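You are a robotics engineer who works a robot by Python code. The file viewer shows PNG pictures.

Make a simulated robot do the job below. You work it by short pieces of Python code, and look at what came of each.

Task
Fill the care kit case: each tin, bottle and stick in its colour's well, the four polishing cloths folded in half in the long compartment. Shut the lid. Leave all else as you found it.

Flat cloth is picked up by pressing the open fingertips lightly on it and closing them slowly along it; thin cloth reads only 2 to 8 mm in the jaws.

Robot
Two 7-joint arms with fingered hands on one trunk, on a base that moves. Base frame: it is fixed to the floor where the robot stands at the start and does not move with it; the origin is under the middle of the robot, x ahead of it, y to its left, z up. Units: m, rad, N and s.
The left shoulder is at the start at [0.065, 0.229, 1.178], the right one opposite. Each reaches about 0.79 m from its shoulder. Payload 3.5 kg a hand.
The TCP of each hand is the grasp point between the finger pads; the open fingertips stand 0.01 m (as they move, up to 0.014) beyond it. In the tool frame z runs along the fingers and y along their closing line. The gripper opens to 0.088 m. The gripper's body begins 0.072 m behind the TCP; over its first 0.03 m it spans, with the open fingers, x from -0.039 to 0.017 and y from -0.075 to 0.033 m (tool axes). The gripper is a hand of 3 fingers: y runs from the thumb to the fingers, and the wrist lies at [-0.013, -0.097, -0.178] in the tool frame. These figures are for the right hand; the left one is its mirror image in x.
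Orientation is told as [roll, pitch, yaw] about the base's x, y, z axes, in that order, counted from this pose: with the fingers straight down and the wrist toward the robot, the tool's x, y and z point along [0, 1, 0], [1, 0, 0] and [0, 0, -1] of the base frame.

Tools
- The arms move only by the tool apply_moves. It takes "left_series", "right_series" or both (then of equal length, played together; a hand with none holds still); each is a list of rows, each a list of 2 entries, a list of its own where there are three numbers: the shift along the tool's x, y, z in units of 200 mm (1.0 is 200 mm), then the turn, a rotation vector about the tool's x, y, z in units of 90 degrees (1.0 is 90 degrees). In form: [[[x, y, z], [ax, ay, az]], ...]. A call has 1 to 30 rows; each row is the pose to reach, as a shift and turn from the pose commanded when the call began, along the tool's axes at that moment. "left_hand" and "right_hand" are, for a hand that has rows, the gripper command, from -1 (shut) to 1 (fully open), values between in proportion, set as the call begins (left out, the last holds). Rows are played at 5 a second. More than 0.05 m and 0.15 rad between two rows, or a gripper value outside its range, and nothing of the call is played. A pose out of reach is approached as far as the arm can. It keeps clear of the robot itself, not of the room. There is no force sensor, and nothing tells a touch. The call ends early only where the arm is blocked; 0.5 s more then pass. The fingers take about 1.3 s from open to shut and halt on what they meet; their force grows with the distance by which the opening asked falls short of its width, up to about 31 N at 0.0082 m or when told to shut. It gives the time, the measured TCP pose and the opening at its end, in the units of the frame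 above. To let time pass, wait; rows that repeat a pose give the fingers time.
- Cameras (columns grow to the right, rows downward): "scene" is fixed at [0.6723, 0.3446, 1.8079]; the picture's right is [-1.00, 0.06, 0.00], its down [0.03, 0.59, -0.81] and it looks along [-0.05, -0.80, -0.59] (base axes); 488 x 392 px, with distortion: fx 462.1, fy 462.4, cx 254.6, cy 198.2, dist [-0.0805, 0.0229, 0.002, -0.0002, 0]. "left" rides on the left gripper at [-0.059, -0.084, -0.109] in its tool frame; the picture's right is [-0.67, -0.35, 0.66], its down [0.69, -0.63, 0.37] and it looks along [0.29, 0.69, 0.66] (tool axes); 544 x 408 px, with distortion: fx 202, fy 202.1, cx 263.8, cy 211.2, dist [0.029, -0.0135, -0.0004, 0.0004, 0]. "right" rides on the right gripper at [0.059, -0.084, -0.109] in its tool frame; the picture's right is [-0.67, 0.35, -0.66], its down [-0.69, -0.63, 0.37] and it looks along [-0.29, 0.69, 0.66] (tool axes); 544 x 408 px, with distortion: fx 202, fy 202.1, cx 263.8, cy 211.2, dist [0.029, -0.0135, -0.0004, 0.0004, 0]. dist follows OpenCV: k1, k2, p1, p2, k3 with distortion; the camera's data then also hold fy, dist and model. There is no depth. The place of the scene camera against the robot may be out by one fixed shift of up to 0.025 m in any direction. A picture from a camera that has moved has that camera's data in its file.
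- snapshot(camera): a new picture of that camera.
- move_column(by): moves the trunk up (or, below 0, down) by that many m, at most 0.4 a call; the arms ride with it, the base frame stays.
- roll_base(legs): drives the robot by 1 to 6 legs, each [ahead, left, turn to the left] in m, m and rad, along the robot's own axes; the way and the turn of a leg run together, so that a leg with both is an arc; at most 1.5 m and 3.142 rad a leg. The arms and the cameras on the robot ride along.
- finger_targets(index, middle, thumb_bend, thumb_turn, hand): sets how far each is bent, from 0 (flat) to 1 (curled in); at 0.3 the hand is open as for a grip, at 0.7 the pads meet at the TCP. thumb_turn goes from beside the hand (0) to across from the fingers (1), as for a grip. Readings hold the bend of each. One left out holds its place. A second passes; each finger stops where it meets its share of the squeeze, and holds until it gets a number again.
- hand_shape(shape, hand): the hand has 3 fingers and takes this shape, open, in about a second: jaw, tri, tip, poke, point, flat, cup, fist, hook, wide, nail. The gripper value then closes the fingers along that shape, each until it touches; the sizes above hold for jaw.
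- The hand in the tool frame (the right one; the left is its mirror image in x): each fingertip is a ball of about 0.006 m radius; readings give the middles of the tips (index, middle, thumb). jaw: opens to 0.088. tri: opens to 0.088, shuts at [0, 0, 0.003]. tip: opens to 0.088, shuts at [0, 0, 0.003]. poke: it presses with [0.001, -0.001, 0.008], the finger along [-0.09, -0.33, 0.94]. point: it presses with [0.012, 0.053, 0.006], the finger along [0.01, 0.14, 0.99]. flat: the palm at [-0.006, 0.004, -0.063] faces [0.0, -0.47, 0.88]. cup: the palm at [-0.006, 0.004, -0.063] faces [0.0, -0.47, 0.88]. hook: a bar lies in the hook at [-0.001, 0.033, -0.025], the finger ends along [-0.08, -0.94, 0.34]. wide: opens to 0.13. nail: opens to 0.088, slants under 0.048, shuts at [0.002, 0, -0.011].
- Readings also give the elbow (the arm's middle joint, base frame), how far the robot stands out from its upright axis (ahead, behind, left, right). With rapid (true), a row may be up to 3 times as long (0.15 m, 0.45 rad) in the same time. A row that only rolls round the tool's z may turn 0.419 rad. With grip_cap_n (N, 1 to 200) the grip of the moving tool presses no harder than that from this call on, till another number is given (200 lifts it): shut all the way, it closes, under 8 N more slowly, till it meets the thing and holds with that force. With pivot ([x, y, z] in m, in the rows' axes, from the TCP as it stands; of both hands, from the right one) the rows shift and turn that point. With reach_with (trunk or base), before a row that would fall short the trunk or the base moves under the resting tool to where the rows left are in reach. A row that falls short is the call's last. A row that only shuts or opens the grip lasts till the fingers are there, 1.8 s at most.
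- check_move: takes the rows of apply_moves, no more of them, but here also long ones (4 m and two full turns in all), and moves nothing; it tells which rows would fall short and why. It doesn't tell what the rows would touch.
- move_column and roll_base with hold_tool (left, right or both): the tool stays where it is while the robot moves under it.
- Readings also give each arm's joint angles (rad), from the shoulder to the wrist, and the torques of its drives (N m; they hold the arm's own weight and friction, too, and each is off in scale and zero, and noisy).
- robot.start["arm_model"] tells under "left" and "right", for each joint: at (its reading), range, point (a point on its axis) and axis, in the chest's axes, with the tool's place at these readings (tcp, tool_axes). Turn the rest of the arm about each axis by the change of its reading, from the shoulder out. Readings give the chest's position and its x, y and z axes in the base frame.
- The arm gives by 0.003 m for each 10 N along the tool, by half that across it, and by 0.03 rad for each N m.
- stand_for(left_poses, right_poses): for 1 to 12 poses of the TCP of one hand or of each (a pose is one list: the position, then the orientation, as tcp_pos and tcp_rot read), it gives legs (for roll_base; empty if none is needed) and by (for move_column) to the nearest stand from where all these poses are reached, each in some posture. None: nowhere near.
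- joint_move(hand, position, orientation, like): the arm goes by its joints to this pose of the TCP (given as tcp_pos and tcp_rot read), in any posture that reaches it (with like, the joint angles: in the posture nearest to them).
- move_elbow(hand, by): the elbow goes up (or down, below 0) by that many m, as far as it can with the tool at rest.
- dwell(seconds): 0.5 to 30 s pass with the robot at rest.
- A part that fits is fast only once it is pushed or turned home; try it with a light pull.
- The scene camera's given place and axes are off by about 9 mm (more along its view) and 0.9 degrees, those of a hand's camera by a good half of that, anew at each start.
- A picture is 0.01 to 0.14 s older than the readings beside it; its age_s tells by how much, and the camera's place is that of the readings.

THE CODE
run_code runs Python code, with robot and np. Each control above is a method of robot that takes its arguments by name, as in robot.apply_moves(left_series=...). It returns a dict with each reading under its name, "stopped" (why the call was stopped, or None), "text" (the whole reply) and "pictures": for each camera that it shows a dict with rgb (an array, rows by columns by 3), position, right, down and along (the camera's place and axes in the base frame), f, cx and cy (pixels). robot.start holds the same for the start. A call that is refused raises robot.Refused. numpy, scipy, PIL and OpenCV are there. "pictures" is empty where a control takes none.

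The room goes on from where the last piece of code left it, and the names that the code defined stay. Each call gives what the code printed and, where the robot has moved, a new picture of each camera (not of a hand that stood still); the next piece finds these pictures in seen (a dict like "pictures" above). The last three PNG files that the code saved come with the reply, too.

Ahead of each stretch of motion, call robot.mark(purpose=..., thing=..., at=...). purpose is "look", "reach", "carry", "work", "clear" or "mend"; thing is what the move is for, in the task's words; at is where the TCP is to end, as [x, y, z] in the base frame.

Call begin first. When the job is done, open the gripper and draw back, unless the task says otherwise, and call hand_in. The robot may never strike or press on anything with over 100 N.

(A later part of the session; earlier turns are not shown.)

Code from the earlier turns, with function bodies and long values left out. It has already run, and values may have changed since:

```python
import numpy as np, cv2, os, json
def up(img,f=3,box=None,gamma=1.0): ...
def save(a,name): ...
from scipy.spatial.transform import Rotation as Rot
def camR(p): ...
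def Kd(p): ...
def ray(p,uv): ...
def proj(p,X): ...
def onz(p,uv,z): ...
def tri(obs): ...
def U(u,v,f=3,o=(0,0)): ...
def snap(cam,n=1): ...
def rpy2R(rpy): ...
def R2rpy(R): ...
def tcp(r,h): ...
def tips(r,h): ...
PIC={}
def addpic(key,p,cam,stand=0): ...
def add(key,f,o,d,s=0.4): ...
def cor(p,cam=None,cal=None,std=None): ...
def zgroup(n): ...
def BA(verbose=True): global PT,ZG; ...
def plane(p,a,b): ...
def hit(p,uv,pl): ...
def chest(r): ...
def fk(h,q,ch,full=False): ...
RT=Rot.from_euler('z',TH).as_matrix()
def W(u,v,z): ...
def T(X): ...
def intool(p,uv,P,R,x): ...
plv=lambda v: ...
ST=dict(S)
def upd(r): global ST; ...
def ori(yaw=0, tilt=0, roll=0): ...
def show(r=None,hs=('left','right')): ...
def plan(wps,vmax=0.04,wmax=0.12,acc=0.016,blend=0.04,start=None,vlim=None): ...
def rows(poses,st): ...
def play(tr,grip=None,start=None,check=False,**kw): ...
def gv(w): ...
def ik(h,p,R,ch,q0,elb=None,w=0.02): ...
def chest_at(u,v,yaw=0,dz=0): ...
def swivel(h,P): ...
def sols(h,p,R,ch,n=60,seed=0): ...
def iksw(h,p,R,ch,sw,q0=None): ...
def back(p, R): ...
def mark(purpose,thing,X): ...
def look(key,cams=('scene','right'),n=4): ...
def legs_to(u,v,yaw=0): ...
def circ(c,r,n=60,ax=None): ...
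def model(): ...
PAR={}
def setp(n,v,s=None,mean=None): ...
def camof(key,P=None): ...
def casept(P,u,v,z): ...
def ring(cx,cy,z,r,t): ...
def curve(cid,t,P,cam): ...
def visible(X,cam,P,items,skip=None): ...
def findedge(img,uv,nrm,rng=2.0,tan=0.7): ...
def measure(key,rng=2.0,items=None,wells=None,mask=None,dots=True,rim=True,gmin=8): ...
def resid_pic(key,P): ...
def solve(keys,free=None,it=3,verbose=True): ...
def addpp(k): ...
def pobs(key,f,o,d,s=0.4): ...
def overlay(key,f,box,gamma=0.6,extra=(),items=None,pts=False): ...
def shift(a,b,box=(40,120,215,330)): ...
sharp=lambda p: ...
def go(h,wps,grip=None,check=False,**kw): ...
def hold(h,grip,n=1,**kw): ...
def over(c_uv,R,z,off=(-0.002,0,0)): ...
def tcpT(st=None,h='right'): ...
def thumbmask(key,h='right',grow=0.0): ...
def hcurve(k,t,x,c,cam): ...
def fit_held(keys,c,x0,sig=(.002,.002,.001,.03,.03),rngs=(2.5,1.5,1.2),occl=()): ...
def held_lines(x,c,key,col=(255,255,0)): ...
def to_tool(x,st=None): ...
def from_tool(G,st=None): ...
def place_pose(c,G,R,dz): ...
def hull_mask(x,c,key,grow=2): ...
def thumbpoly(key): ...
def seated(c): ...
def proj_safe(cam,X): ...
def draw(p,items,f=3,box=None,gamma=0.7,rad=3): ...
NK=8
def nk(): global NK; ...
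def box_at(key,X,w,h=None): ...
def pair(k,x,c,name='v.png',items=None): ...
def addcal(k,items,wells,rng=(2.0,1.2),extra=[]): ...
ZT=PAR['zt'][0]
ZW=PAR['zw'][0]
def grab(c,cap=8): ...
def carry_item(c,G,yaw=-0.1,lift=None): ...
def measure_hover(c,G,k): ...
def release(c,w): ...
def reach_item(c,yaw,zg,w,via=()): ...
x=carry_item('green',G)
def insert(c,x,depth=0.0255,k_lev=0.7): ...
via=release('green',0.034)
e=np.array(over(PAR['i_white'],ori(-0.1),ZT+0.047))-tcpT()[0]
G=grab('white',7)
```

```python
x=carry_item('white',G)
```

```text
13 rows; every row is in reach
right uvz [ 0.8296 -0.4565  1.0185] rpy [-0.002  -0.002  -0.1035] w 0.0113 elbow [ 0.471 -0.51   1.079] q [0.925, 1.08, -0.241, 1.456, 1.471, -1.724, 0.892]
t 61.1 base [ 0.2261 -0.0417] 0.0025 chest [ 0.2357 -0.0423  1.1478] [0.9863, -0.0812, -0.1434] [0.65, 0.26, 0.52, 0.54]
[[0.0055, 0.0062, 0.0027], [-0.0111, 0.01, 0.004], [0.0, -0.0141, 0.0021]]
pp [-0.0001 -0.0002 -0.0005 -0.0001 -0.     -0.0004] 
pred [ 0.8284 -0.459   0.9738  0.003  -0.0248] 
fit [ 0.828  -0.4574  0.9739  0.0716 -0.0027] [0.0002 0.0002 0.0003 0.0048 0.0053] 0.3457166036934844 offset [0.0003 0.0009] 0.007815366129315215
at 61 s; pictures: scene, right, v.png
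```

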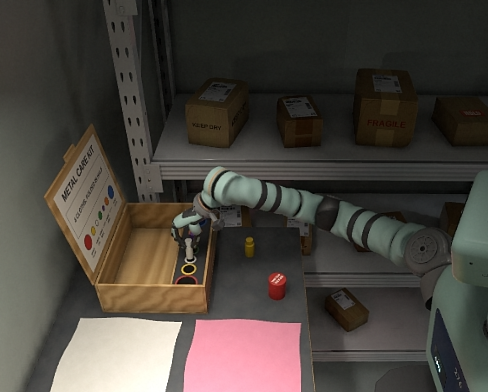

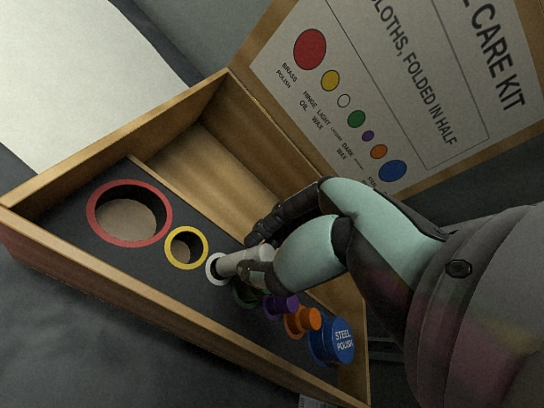

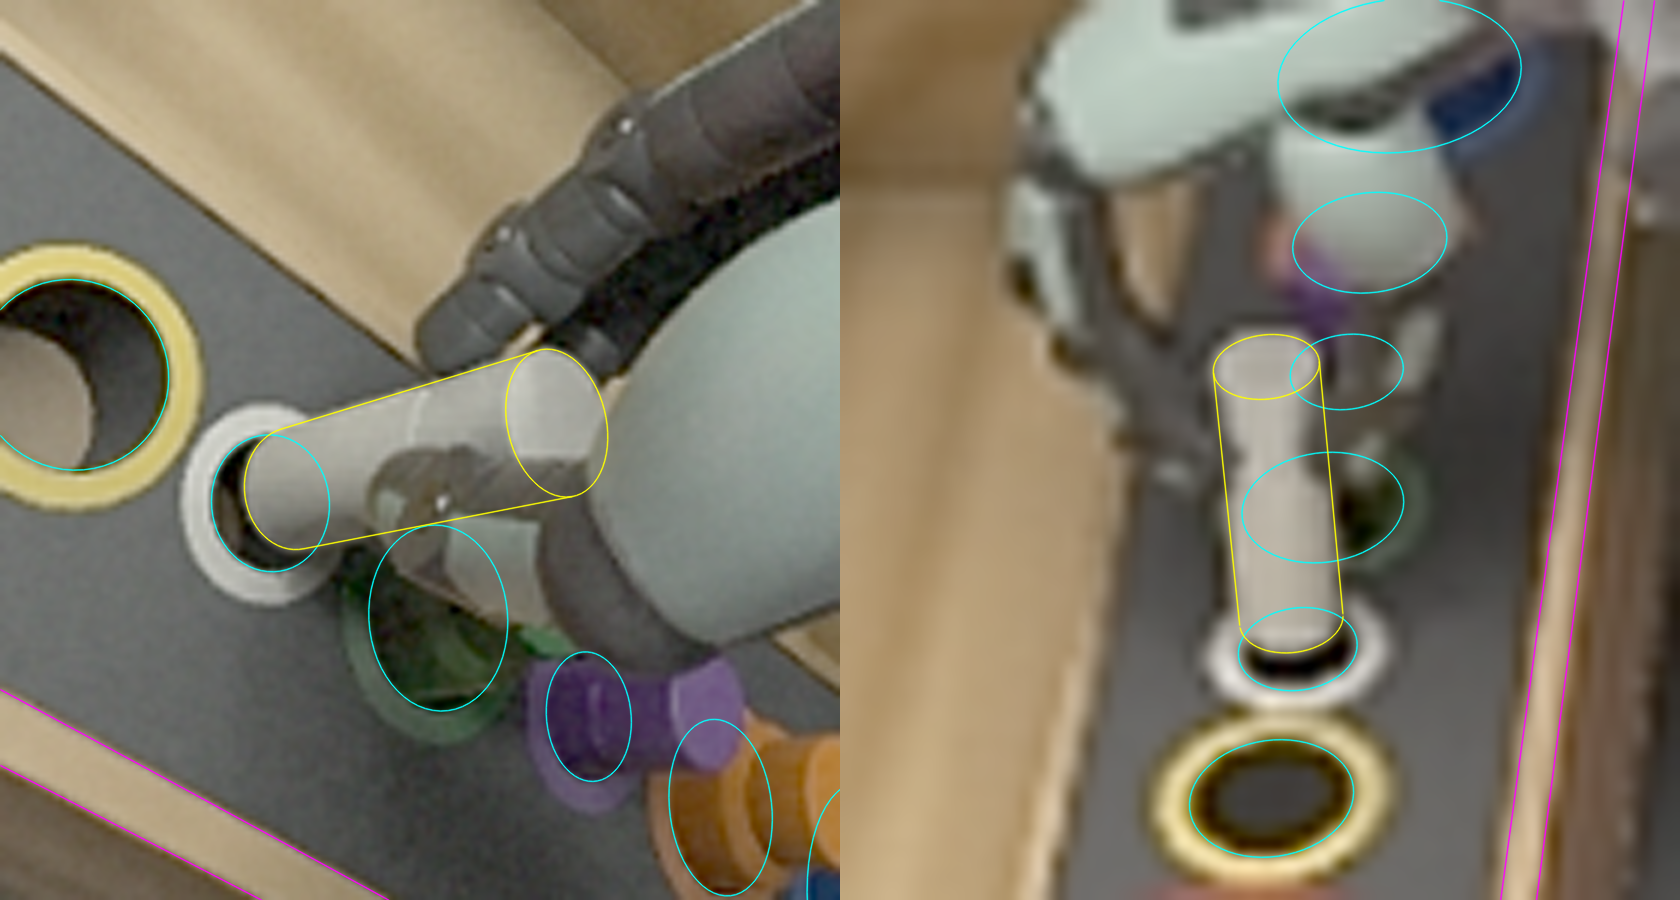

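```python
G=insert('white',x,k_lev=0.85)
```

```text
right uvz [ 0.829  -0.4547  0.9849] rpy [-0.065  -0.009  -0.1035] w 0.0113 elbow [ 0.467 -0.507  1.06 ] q [0.866, 1.042, -0.251, 1.492, 1.356, -1.684, 0.883]
t 63.1 base [ 0.2261 -0.0417] 0.0025 chest [ 0.2355 -0.0423  1.1475] [0.9863, -0.0813, -0.1436] [0.65, 0.26, 0.52, 0.54]
short by [-0.0004 -0.     -0.0001] tips moved 0.0
top shift px [0.6058 0.2752]
at 63 s; pictures: scene, right, v.png
```

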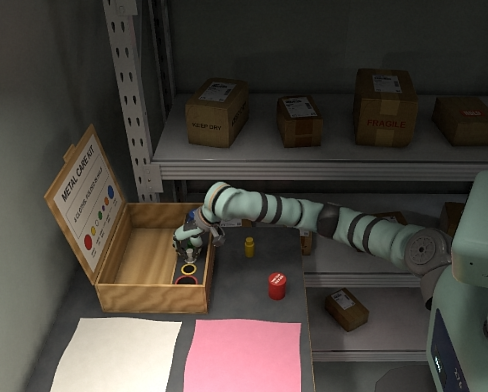

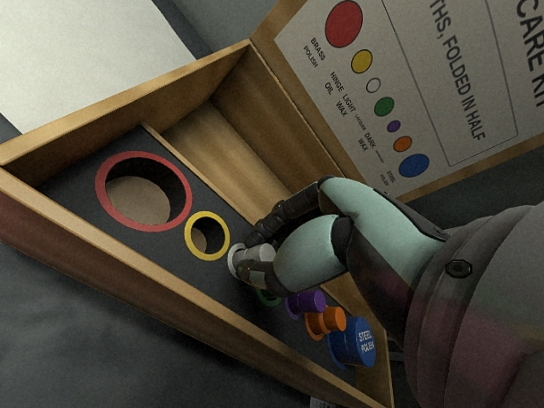

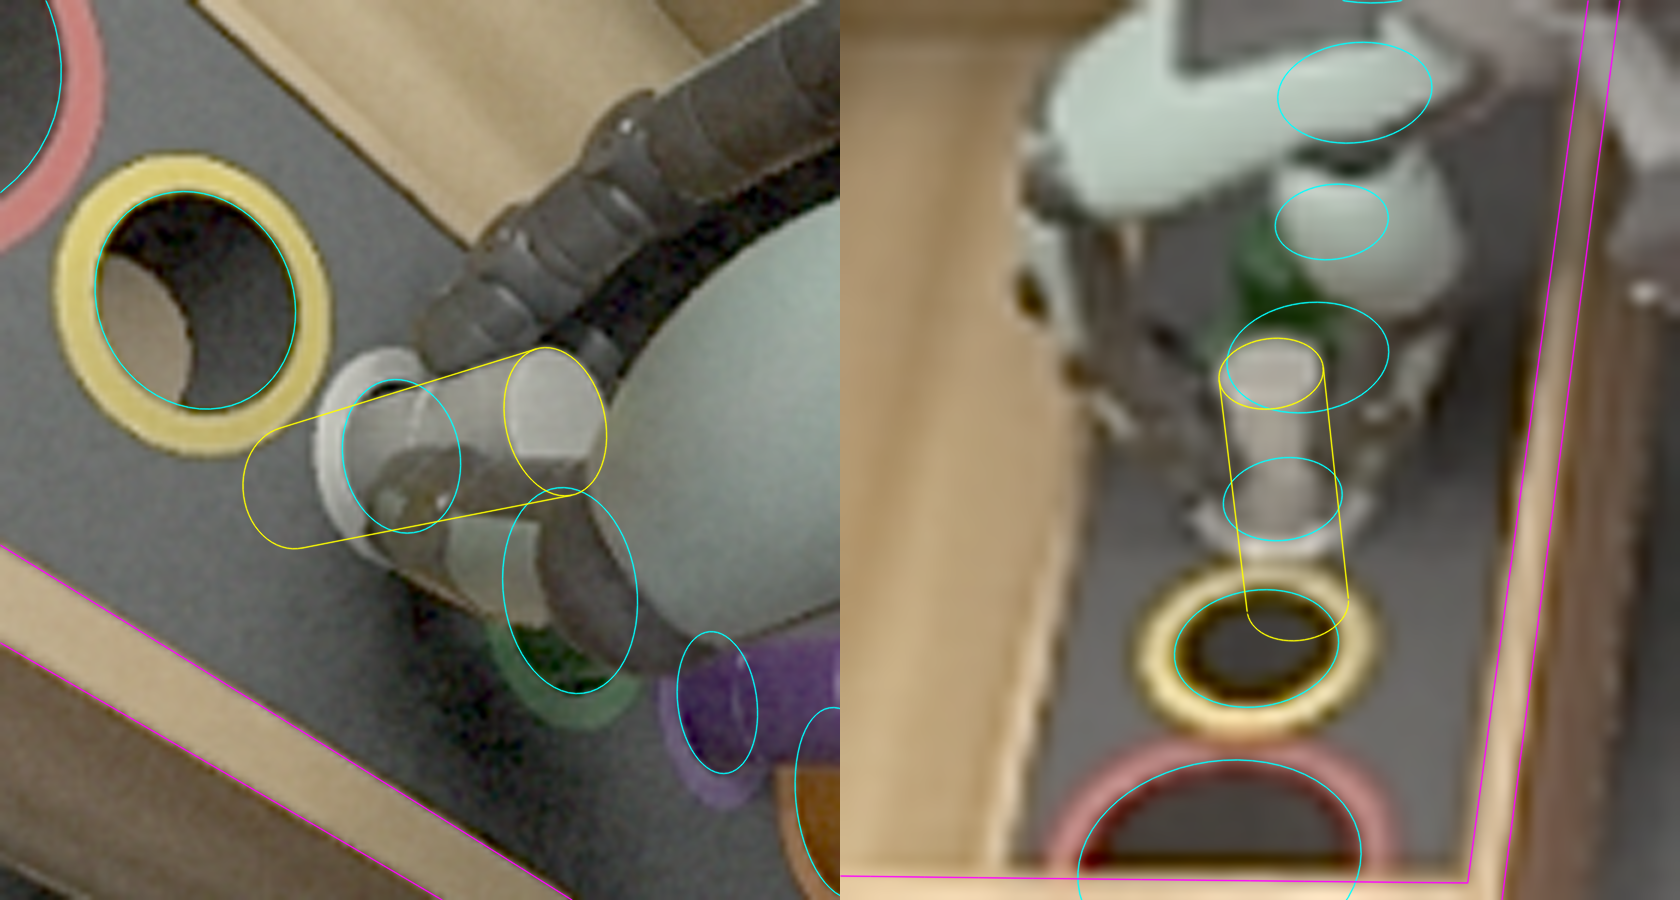

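```python
via=release('white',0.034)
k=reach_item('yellow',-0.1,0.0508,None,via)
e=np.array(over(PAR['i_yellow'],ori(-0.1),ZT+0.0508))-tcpT()[0]; assert np.abs(e).max()<0.003
G=grab('yellow',8)
assert ST['right_grip_width']>0.007 and abs(G[1][2])>0.995 and np.abs(G[0][:2]).max()<0.005
x=carry_item('yellow',G)
```

```text
open 0.0328
11 rows; every row is in reach
right uvz [ 0.6778 -0.5466  0.9517] rpy [-0.      0.002  -0.1005] w 0.0325 elbow [ 0.309 -0.562  1.033] q [0.124, 1.171, 0.34, 1.827, 1.548, -1.587, 0.709]
t 67.0 base [ 0.2261 -0.0417] 0.0025 chest [ 0.2345 -0.0428  1.1478] [0.9865, -0.0814, -0.1423] [0.54, 0.26, 0.52, 0.59]
aim [ 0.6786 -0.5457  0.9518] [[0.0059, 0.0235, 0.0025], [-0.0097, 0.0235, 0.0027], [-0.0013, -0.0243, 0.0024]]
w 0.0128 [[0.0051, 0.0128, 0.0046], [-0.0083, 0.014, 0.0034], [-0.0012, -0.0131, 0.0016]]
[ 0.6783 -0.5478  0.9014  0.0088  0.0161] [0.0002 0.0002 0.0003 0.0042 0.0047] 0.27786904597198875
G (array([-0.0013,  0.0005,  0.0505]), array([-0.0071,  0.0129, -0.9999]))
13 rows; every row is in reach
right uvz [ 0.8278 -0.42    1.0248] rpy [ 0.002  -0.005  -0.0945] w 0.0136 elbow [ 0.476 -0.51   1.092] q [0.979, 1.112, -0.358, 1.534, 1.501, -1.716, 1.014]
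t 71.3 base [ 0.2261 -0.0417] 0.0025 chest [ 0.2356 -0.0423  1.1481] [0.9864, -0.0812, -0.1432] [0.65, 0.26, 0.52, 0.54]
[[0.0045, 0.0115, 0.0027], [-0.0083, 0.014, 0.0034], [-0.0012, -0.0131, 0.0016]]
pp [-0.0001 -0.0001 -0.0002  0.0003  0.0006 -0.0002] 
pred [ 0.8285 -0.4212  0.9743  0.0098  0.007 ] 
fit [ 0.8291 -0.42    0.9734  0.0482  0.0046] [0.0002 0.0002 0.0004 0.0046 0.005 ] 0.3632563146010612 offset [0.0014 0.0026] 0.007245451474266806
at 71 s; pictures: scene, right, v.png
```

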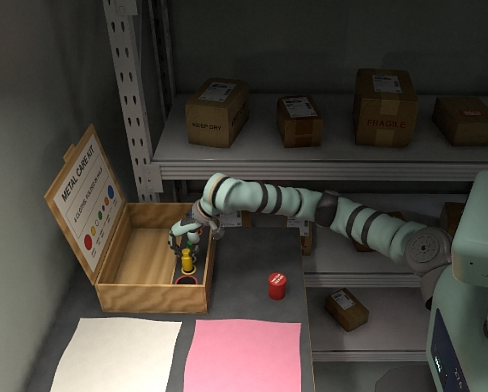

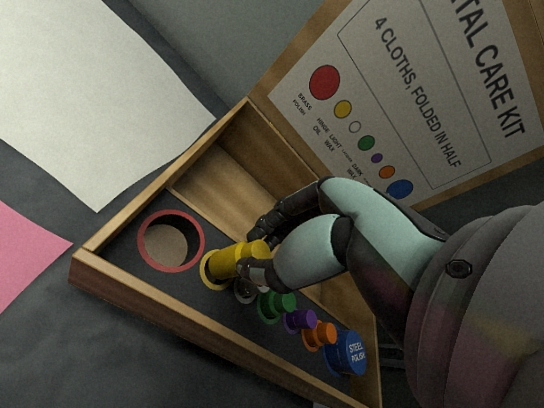

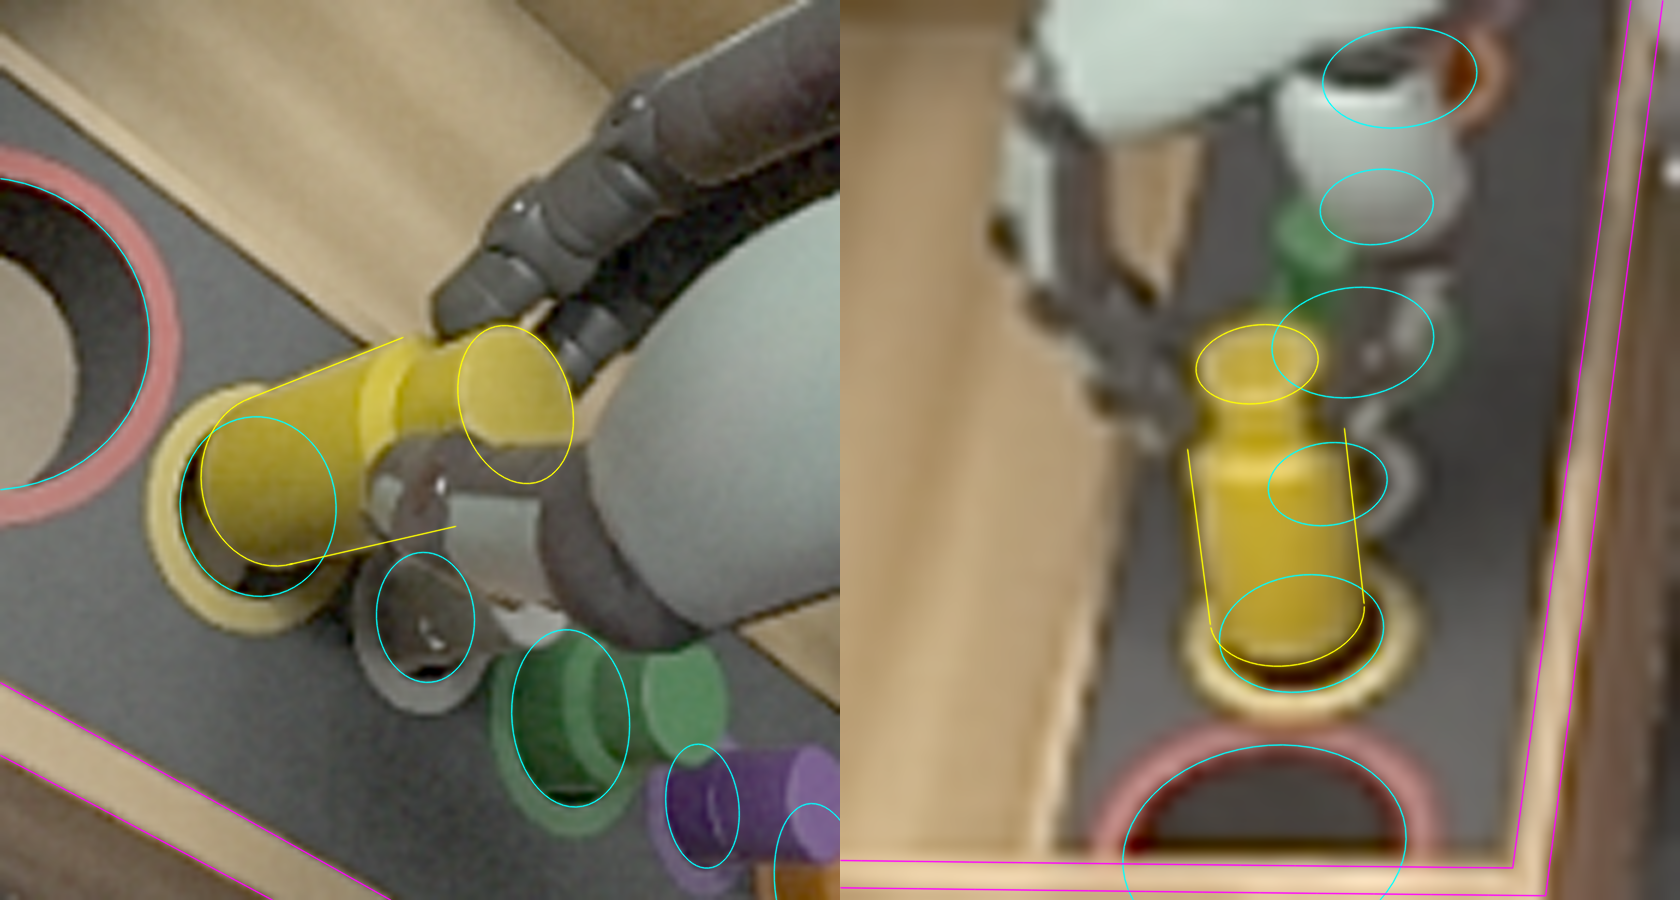

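```python
G=insert('yellow',x)
```

```text
right uvz [ 0.8258 -0.4211  0.9919] rpy [-0.032  -0.007  -0.0945] w 0.0136 elbow [ 0.47  -0.509  1.074] q [0.908, 1.08, -0.354, 1.56, 1.41, -1.67, 0.997]
t 73.0 base [ 0.2261 -0.0417] 0.0025 chest [ 0.2354 -0.0423  1.1482] [0.9864, -0.0813, -0.1429] [0.65, 0.26, 0.52, 0.54]
short by [-0.0005 -0.0002 -0.0001] tips moved 0.0
top shift px [-0.0077  0.1604]
at 73 s; pictures: scene, right, v.png
```

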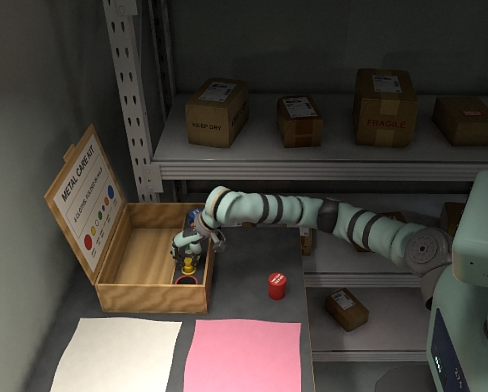

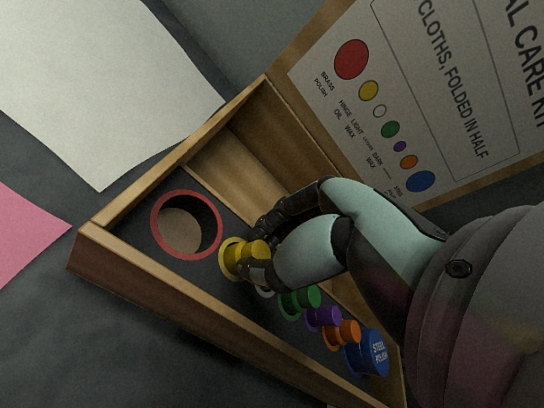

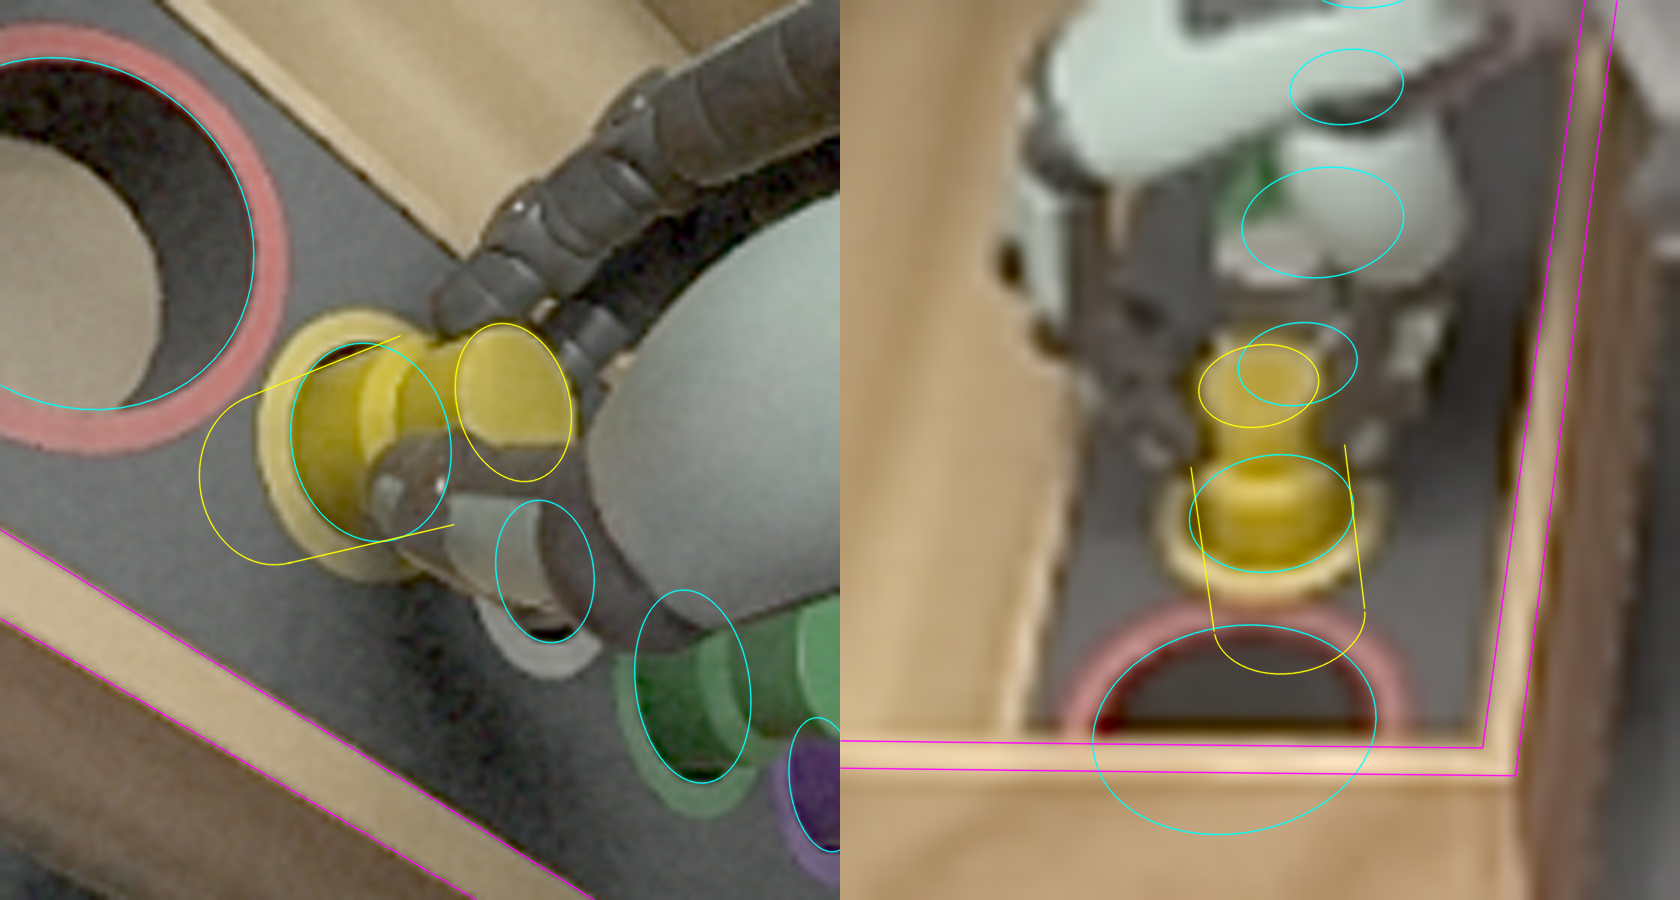

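```python
via=release('yellow',0.034)
mark('clear','yellow bottle',W(*via[0][0][:2],1.03))
r=go('right',[((via[0][0][0]-0.003,via[0][0][1],1.03),ori(-0.1))],vlim=[0.025])
R=ori(-0.1); g=over(PAR['i_red'],R,ZT+0.046)
wp=[((0.715,-0.41,1.035),R),((g[0],g[1],0.995),R),(g,R)]; kw=dict(vlim=[0.04,0.04,0.018],blend=[0.03,0.02,0])
r=go('right',wp,check=True,**kw); assert 'every row' in r['text']
mark('reach','red tin',W(*g)); r=go('right',wp,grip=gv(0.062),**kw); show(hs=['right']); print(g)
k=nk(); look(k,n=3); pair(k,np.r_[PAR['i_red'],ZT,0,0],'red')
```

```text
open 0.0319
10 rows; every row is in reach
right uvz [ 0.605  -0.4     0.9464] rpy [ 0.      0.     -0.0965] w 0.0629 elbow [ 0.282 -0.576  1.072] q [-0.042, 1.321, 0.222, 2.41, 1.422, -1.606, 1.342]
t 77.9 base [ 0.2261 -0.0417] 0.0025 chest [ 0.2342 -0.0424  1.148 ] [0.9865, -0.0814, -0.142] [0.54, 0.26, 0.52, 0.61]
(np.float64(0.6053992175021266), np.float64(-0.4000209973128849), np.float64(0.947046979611267))
at 78 s; pictures: scene, right, v.png
```

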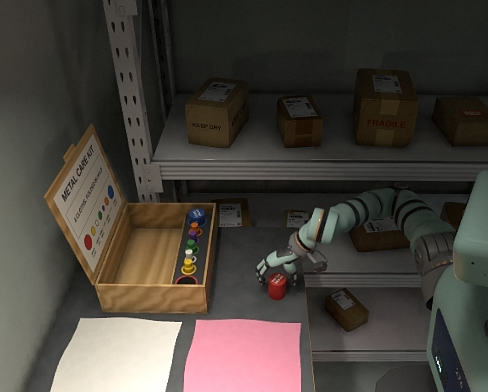

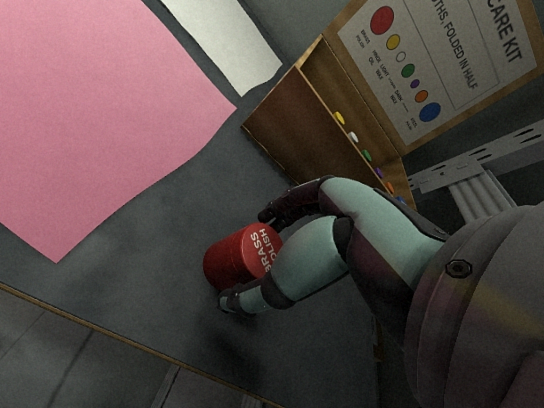

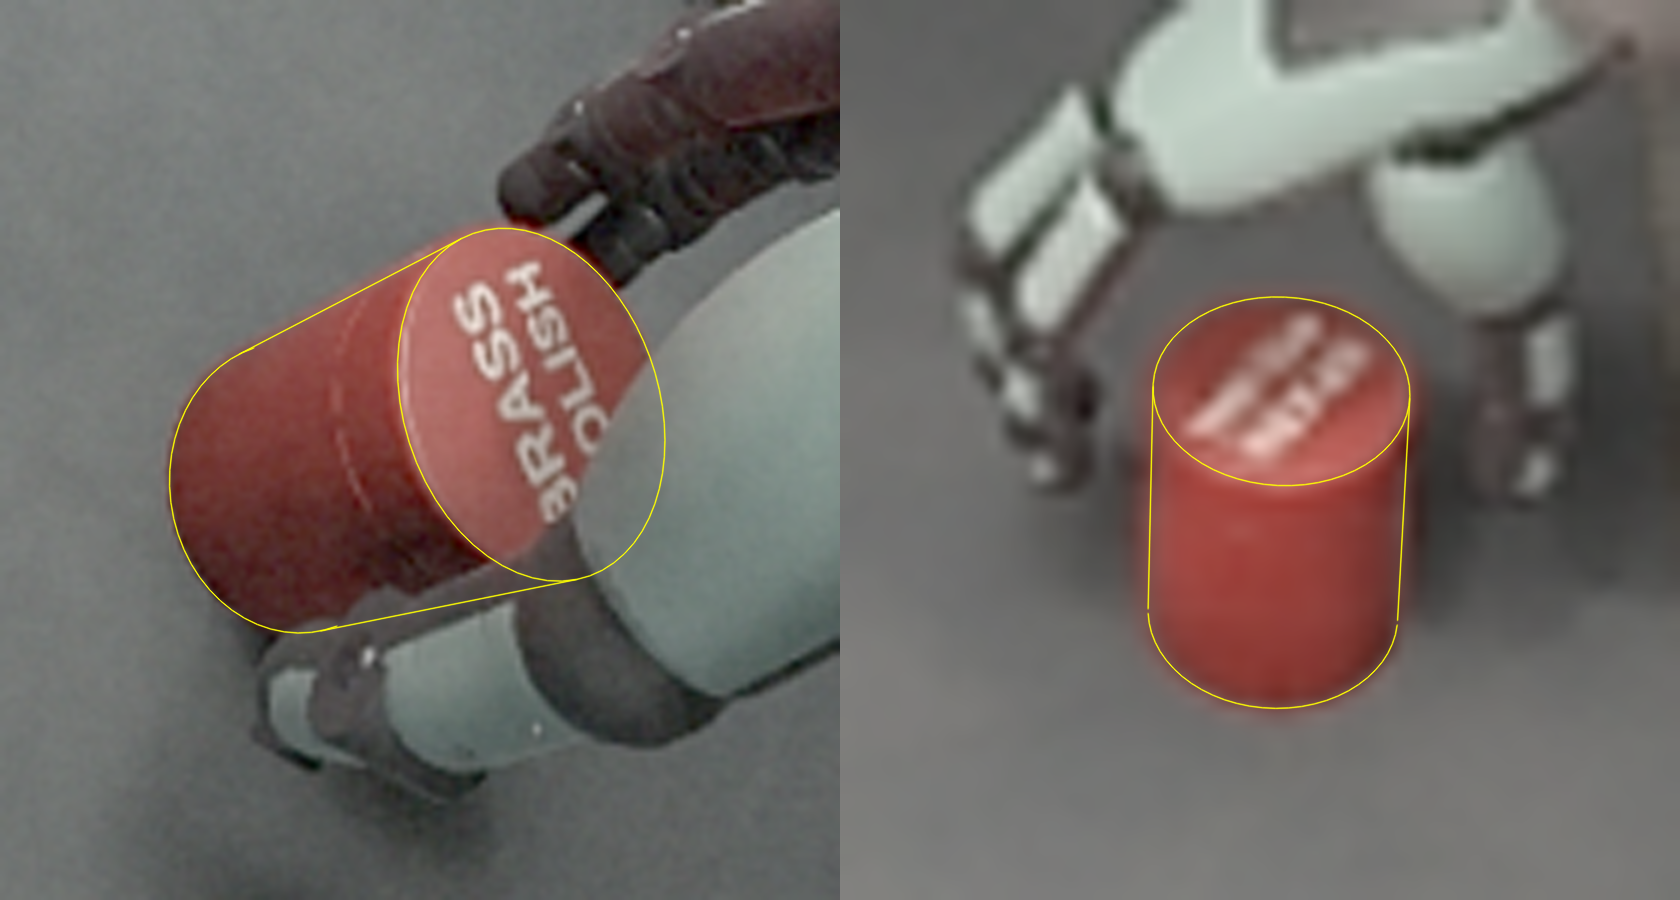

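```python
PAR['r_red'][0]=0.0216
G=grab('red',10)
assert ST['right_grip_width']>0.03 and abs(G[1][2])>0.995 and np.abs(G[0][:2]).max()<0.005
x=carry_item('red',G)
```

```text
w 0.0368 [[0.0052, 0.022, 0.0032], [-0.0098, 0.0234, 0.0029], [0.0003, -0.0275, 0.0022]]
[ 0.6039 -0.4015  0.9019  0.0055 -0.0287] [0.0002 0.0002 0.0003 0.0042 0.0049] 0.3713223709339994
G (array([-0.0015, -0.0011,  0.0444]), array([-0.0082, -0.028 , -0.9996]))
13 rows; every row is in reach
right uvz [ 0.8297 -0.3733  1.0187] rpy [ 0.002   0.     -0.0995] w 0.0357 elbow [ 0.489 -0.5    1.096] q [1.047, 1.082, -0.478, 1.595, 1.484, -1.731, 1.162]
t 82.8 base [ 0.2261 -0.0417] 0.0025 chest [ 0.2359 -0.0422  1.1474] [0.9863, -0.0812, -0.1439] [0.66, 0.26, 0.52, 0.53]
[[0.0046, 0.0215, 0.0027], [-0.0087, 0.0224, 0.0036], [0.0003, -0.0275, 0.0022]]
pp [ 0.     -0.0002 -0.0001  0.0002  0.0002 -0.0005] 
pred [ 0.8285 -0.3746  0.9743  0.0074 -0.0289] 
fit [ 0.8287 -0.3738  0.9731  0.039  -0.0224] [0.0002 0.0002 0.0003 0.0044 0.005 ] 0.4349852948540348 offset [0.0012 0.0003] 0.0069500661956367615
at 83 s; pictures: scene, right, v.png
```

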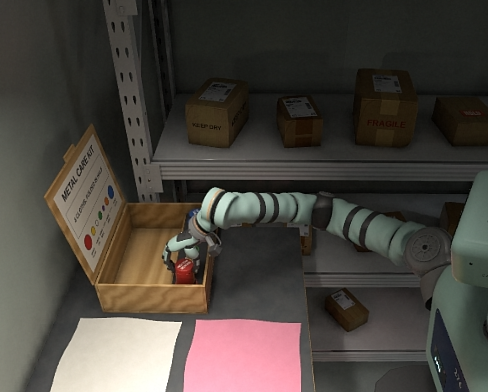

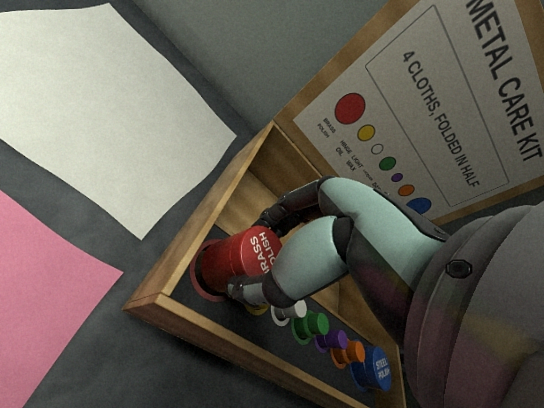

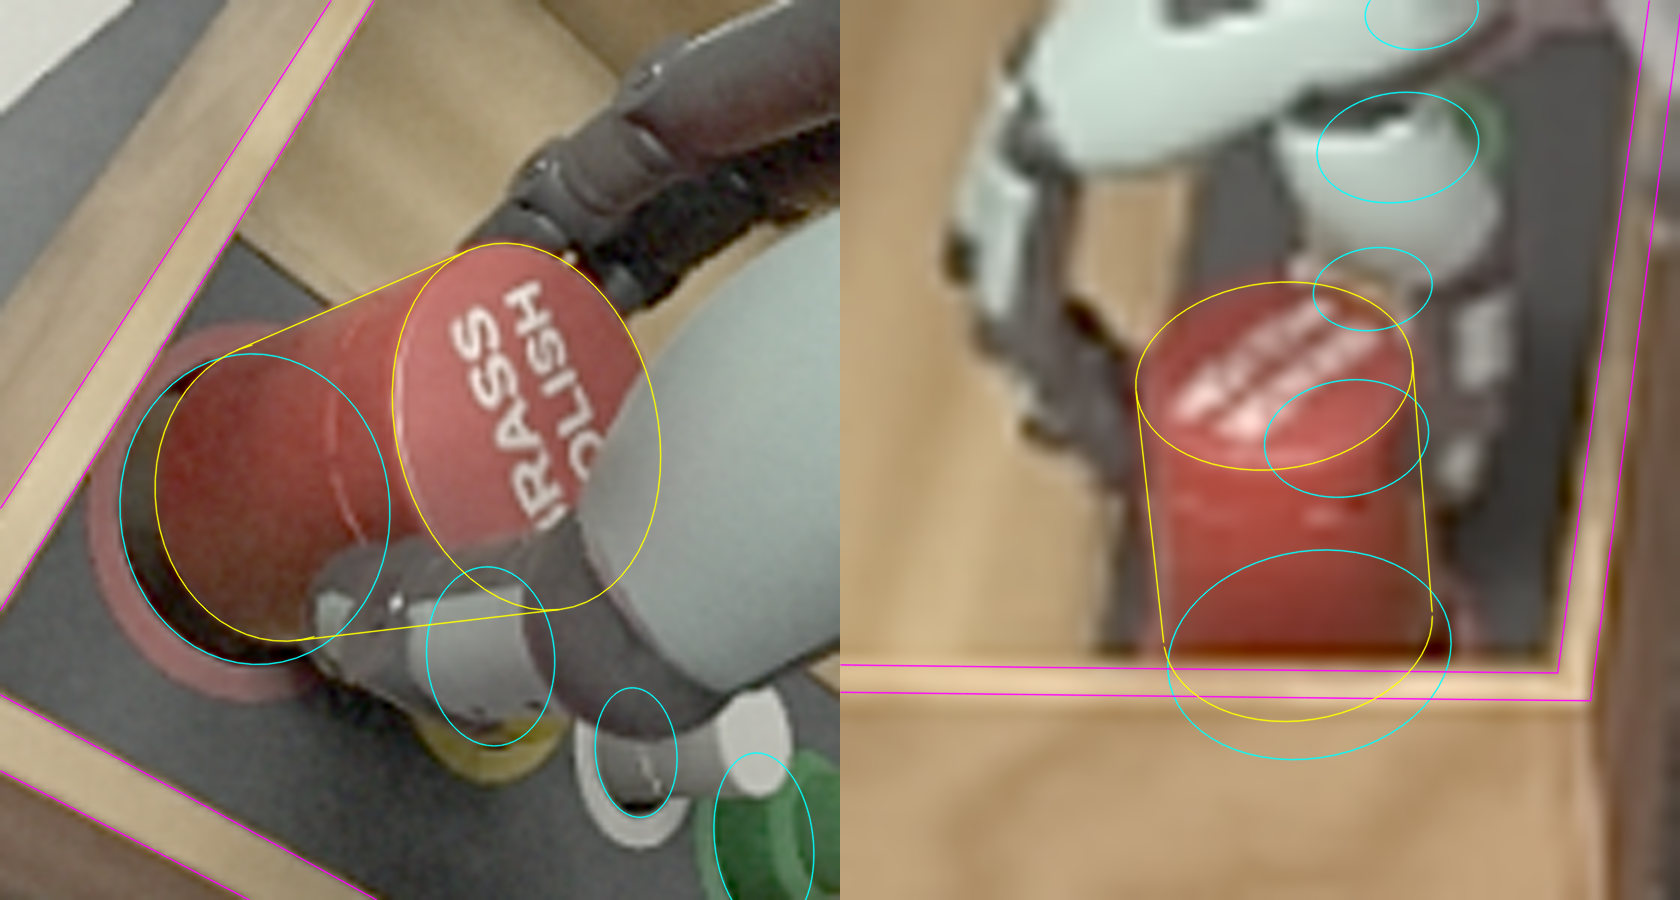

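```python
G=insert('red',x)
```

```text
right uvz [ 0.8293 -0.3724  0.9862] rpy [-0.023   0.014  -0.0995] w 0.0357 elbow [ 0.487 -0.498  1.082] q [1.002, 1.058, -0.504, 1.597, 1.415, -1.691, 1.152]
t 84.6 base [ 0.2261 -0.0417] 0.0025 chest [ 0.2359 -0.0421  1.1474] [0.9863, -0.0813, -0.1439] [0.66, 0.26, 0.52, 0.53]
short by [ 0.     -0.0001  0.    ] tips moved 0.0
top shift px [ 0.1413 -0.0899]
at 85 s; pictures: scene, right, v.png
```

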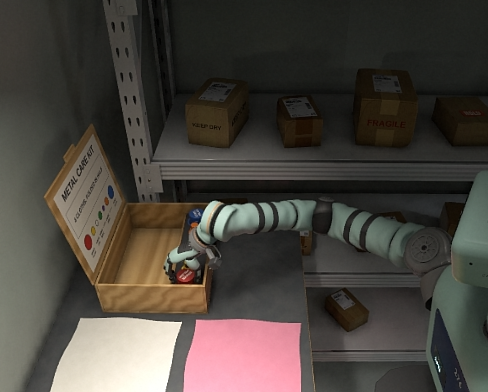

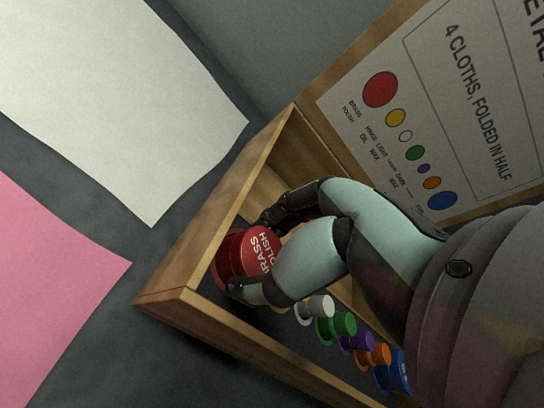

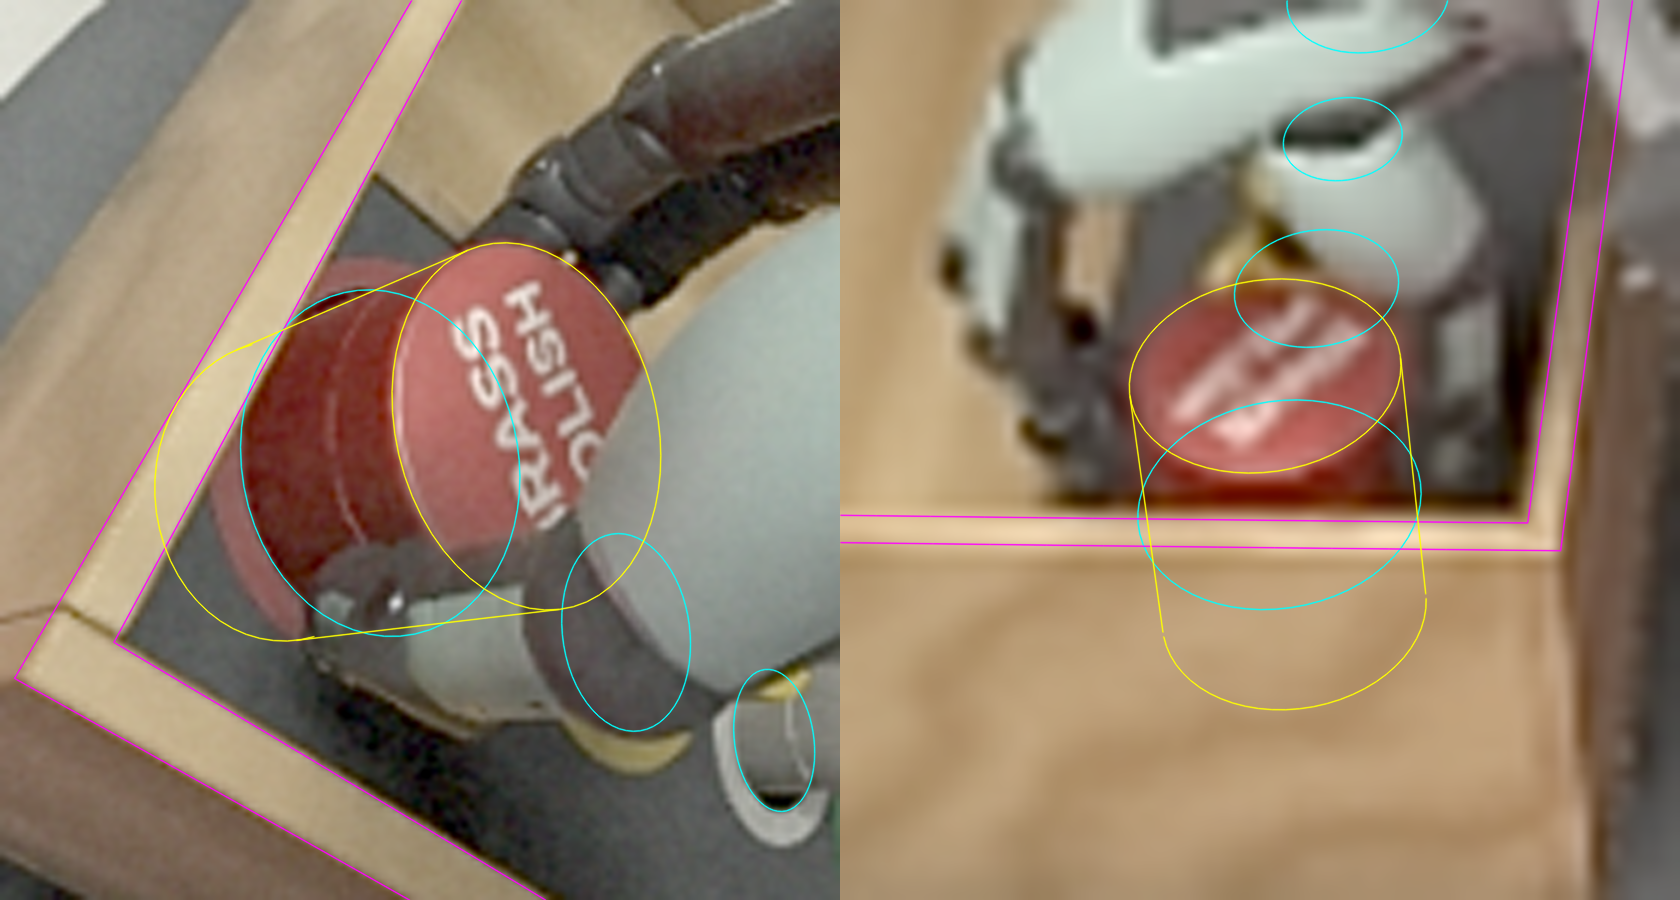

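```python
def topview(key,z,ur,vr,res=0.0005,gamma=0.7):
    cam=camof(key); us=np.arange(ur[1],ur[0],-res); vs=np.arange(vr[1],vr[0],-res)
    Ug,Vg=np.meshgrid(us,vs,indexing='ij'); X=np.stack([Ug,Vg,z+0*Ug],-1).reshape(-1,3)
    d=X-cam['position']; ok=d@cam['along']>0.48*np.linalg.norm(d,axis=1); uv=proj(cam,X); uv[~ok]=-10
    im=cv2.remap(PIC[key]['rgb'].astype(np.float32),uv[:,0].reshape(Ug.shape).astype(np.float32),uv[:,1].reshape(Ug.shape).astype(np.float32),cv2.INTER_CUBIC)
    return (255*(np.clip(im,0,255)/255)**gamma).astype(np.uint8)
def grid(im,ur,vr,res=0.0005,step=0.05):
    im=im.copy()
    for u in np.arange(np.ceil(ur[0]/step)*step,ur[1],step):
        y=int(round((ur[1]-u)/res)); im[y:y+1,::4]=(0,0,255); cv2.putText(im,'%.2f'%u,(2,y-2),0,0.45,(0,0,255),1)
    for v in np.arange(np.ceil(vr[0]/step)*step,vr[1],step):
        x=int(round((vr[1]-v)/res)); im[::4,x:x+1]=(0,0,255); cv2.putText(im,'%.2f'%v,(x+2,12),0,0.45,(0,0,255),1)
    return im
ur,vr=(0.52,1.12),(-0.35,0.25)
save(np.hstack([grid(topview(k,0.902,ur,vr,0.00075),ur,vr,0.00075) for k in('l0','r0')]),'a.png')
save(up(PIC['s'+str(NK)]['rgb'],6,(380,150,488,392),0.6),'b.png')
cam=camof('s0')
print('floor far right corner',[onz(camof('r5'),U(1331,630,5,(0,60)),z) for z in(0.905,0.907,0.91)])
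print(tri([(camof('r5'),U(1331,630,5,(0,60))),(camof('s0'),U(684,791,7,(35,115))),(camof('r2'),U(1096,1106,6,(120,0)))]))
print('floor far left',tri([(camof('r2'),U(580,548,6,(120,0))),(camof('r16'),np.array([160,81.]))]))
print('divider',onz(cam,U(1052,695,7,(35,115)),ZW),onz(cam,U(1066,695,7,(35,115)),ZW),onz(cam,U(950,1170,7,(35,115)),ZW),onz(cam,U(966,1170,7,(35,115)),ZW))
for uv in[(428,345),(435,305),(452,268),(458,230),(470,385)]: print(uv,[hit(cam,np.array(uv,float),(np.array([0,1.,0]),v)) for v in(-0.15,-0.1)])
print('lid',tri([(camof('s0'),U(62,575,7,(35,115))),(camof('r0'),U(1052,100,7,(190,50)))]),tri([(camof('s0'),U(397,57,7,(35,115))),(camof('r0'),U(1404,675,7,(190,50)))]))
print('tab',tri([(camof('s0'),U(197,297,7,(35,115))),(camof('r0'),U(1234,335,7,(190,50)))]),tri([(camof('s0'),U(265,200,7,(35,115))),(camof('r0'),U(1298,432,7,(190,50)))]))
```

```text
floor far right corner [array([ 1.0365, -0.6495,  0.905 ]), array([ 1.034 , -0.6486,  0.907 ]), array([ 1.0303, -0.6472,  0.91  ])]
(array([ 1.0309, -0.6487,  0.9081]), [array([0. , 0.8]), array([-0. , -0.2]), array([-0.2, -0.5])])
floor far left (array([ 0.9889, -0.3556,  0.9236]), [array([-0.2,  7. ]), array([ -0.8, -12.6])])
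divider [ 0.8659 -0.6428  0.9661] [ 0.8601 -0.6429  0.9661] [ 0.8661 -0.3778  0.9661] [ 0.8605 -0.3779  0.9661]
(428, 345) [array([ 0.3161, -0.15  ,  1.0349]), array([ 0.3462, -0.1   ,  1.1047])]
(435, 305) [array([ 0.3309, -0.15  ,  1.154 ]), array([ 0.3597, -0.1   ,  1.2129])]
(452, 268) [array([ 0.3242, -0.15  ,  1.248 ]), array([ 0.3537, -0.1   ,  1.2983])]
(458, 230) [array([ 0.3363, -0.15  ,  1.3318]), array([ 0.3646, -0.1   ,  1.3745])]
(470, 385) [array([ 0.189 , -0.15  ,  0.8898]), array([ 0.2308, -0.1   ,  0.9728])]
lid (array([ 1.0848, -0.3334,  1.2561]), [array([-0. , -0.1]), array([-0.1,  0. ])]) (array([ 1.0825, -0.6515,  1.2571]), [array([ 0. , -0.2]), array([-0.2,  0. ])])
tab (array([ 1.0889, -0.4663,  1.2683]), [array([-0. , -0.3]), array([-0.2,  0. ])]) (array([ 1.0843, -0.5208,  1.2714]), [array([0. , 0.1]), array([ 0.1, -0. ])])
at 85 s; pictures: a.png, b.png
```

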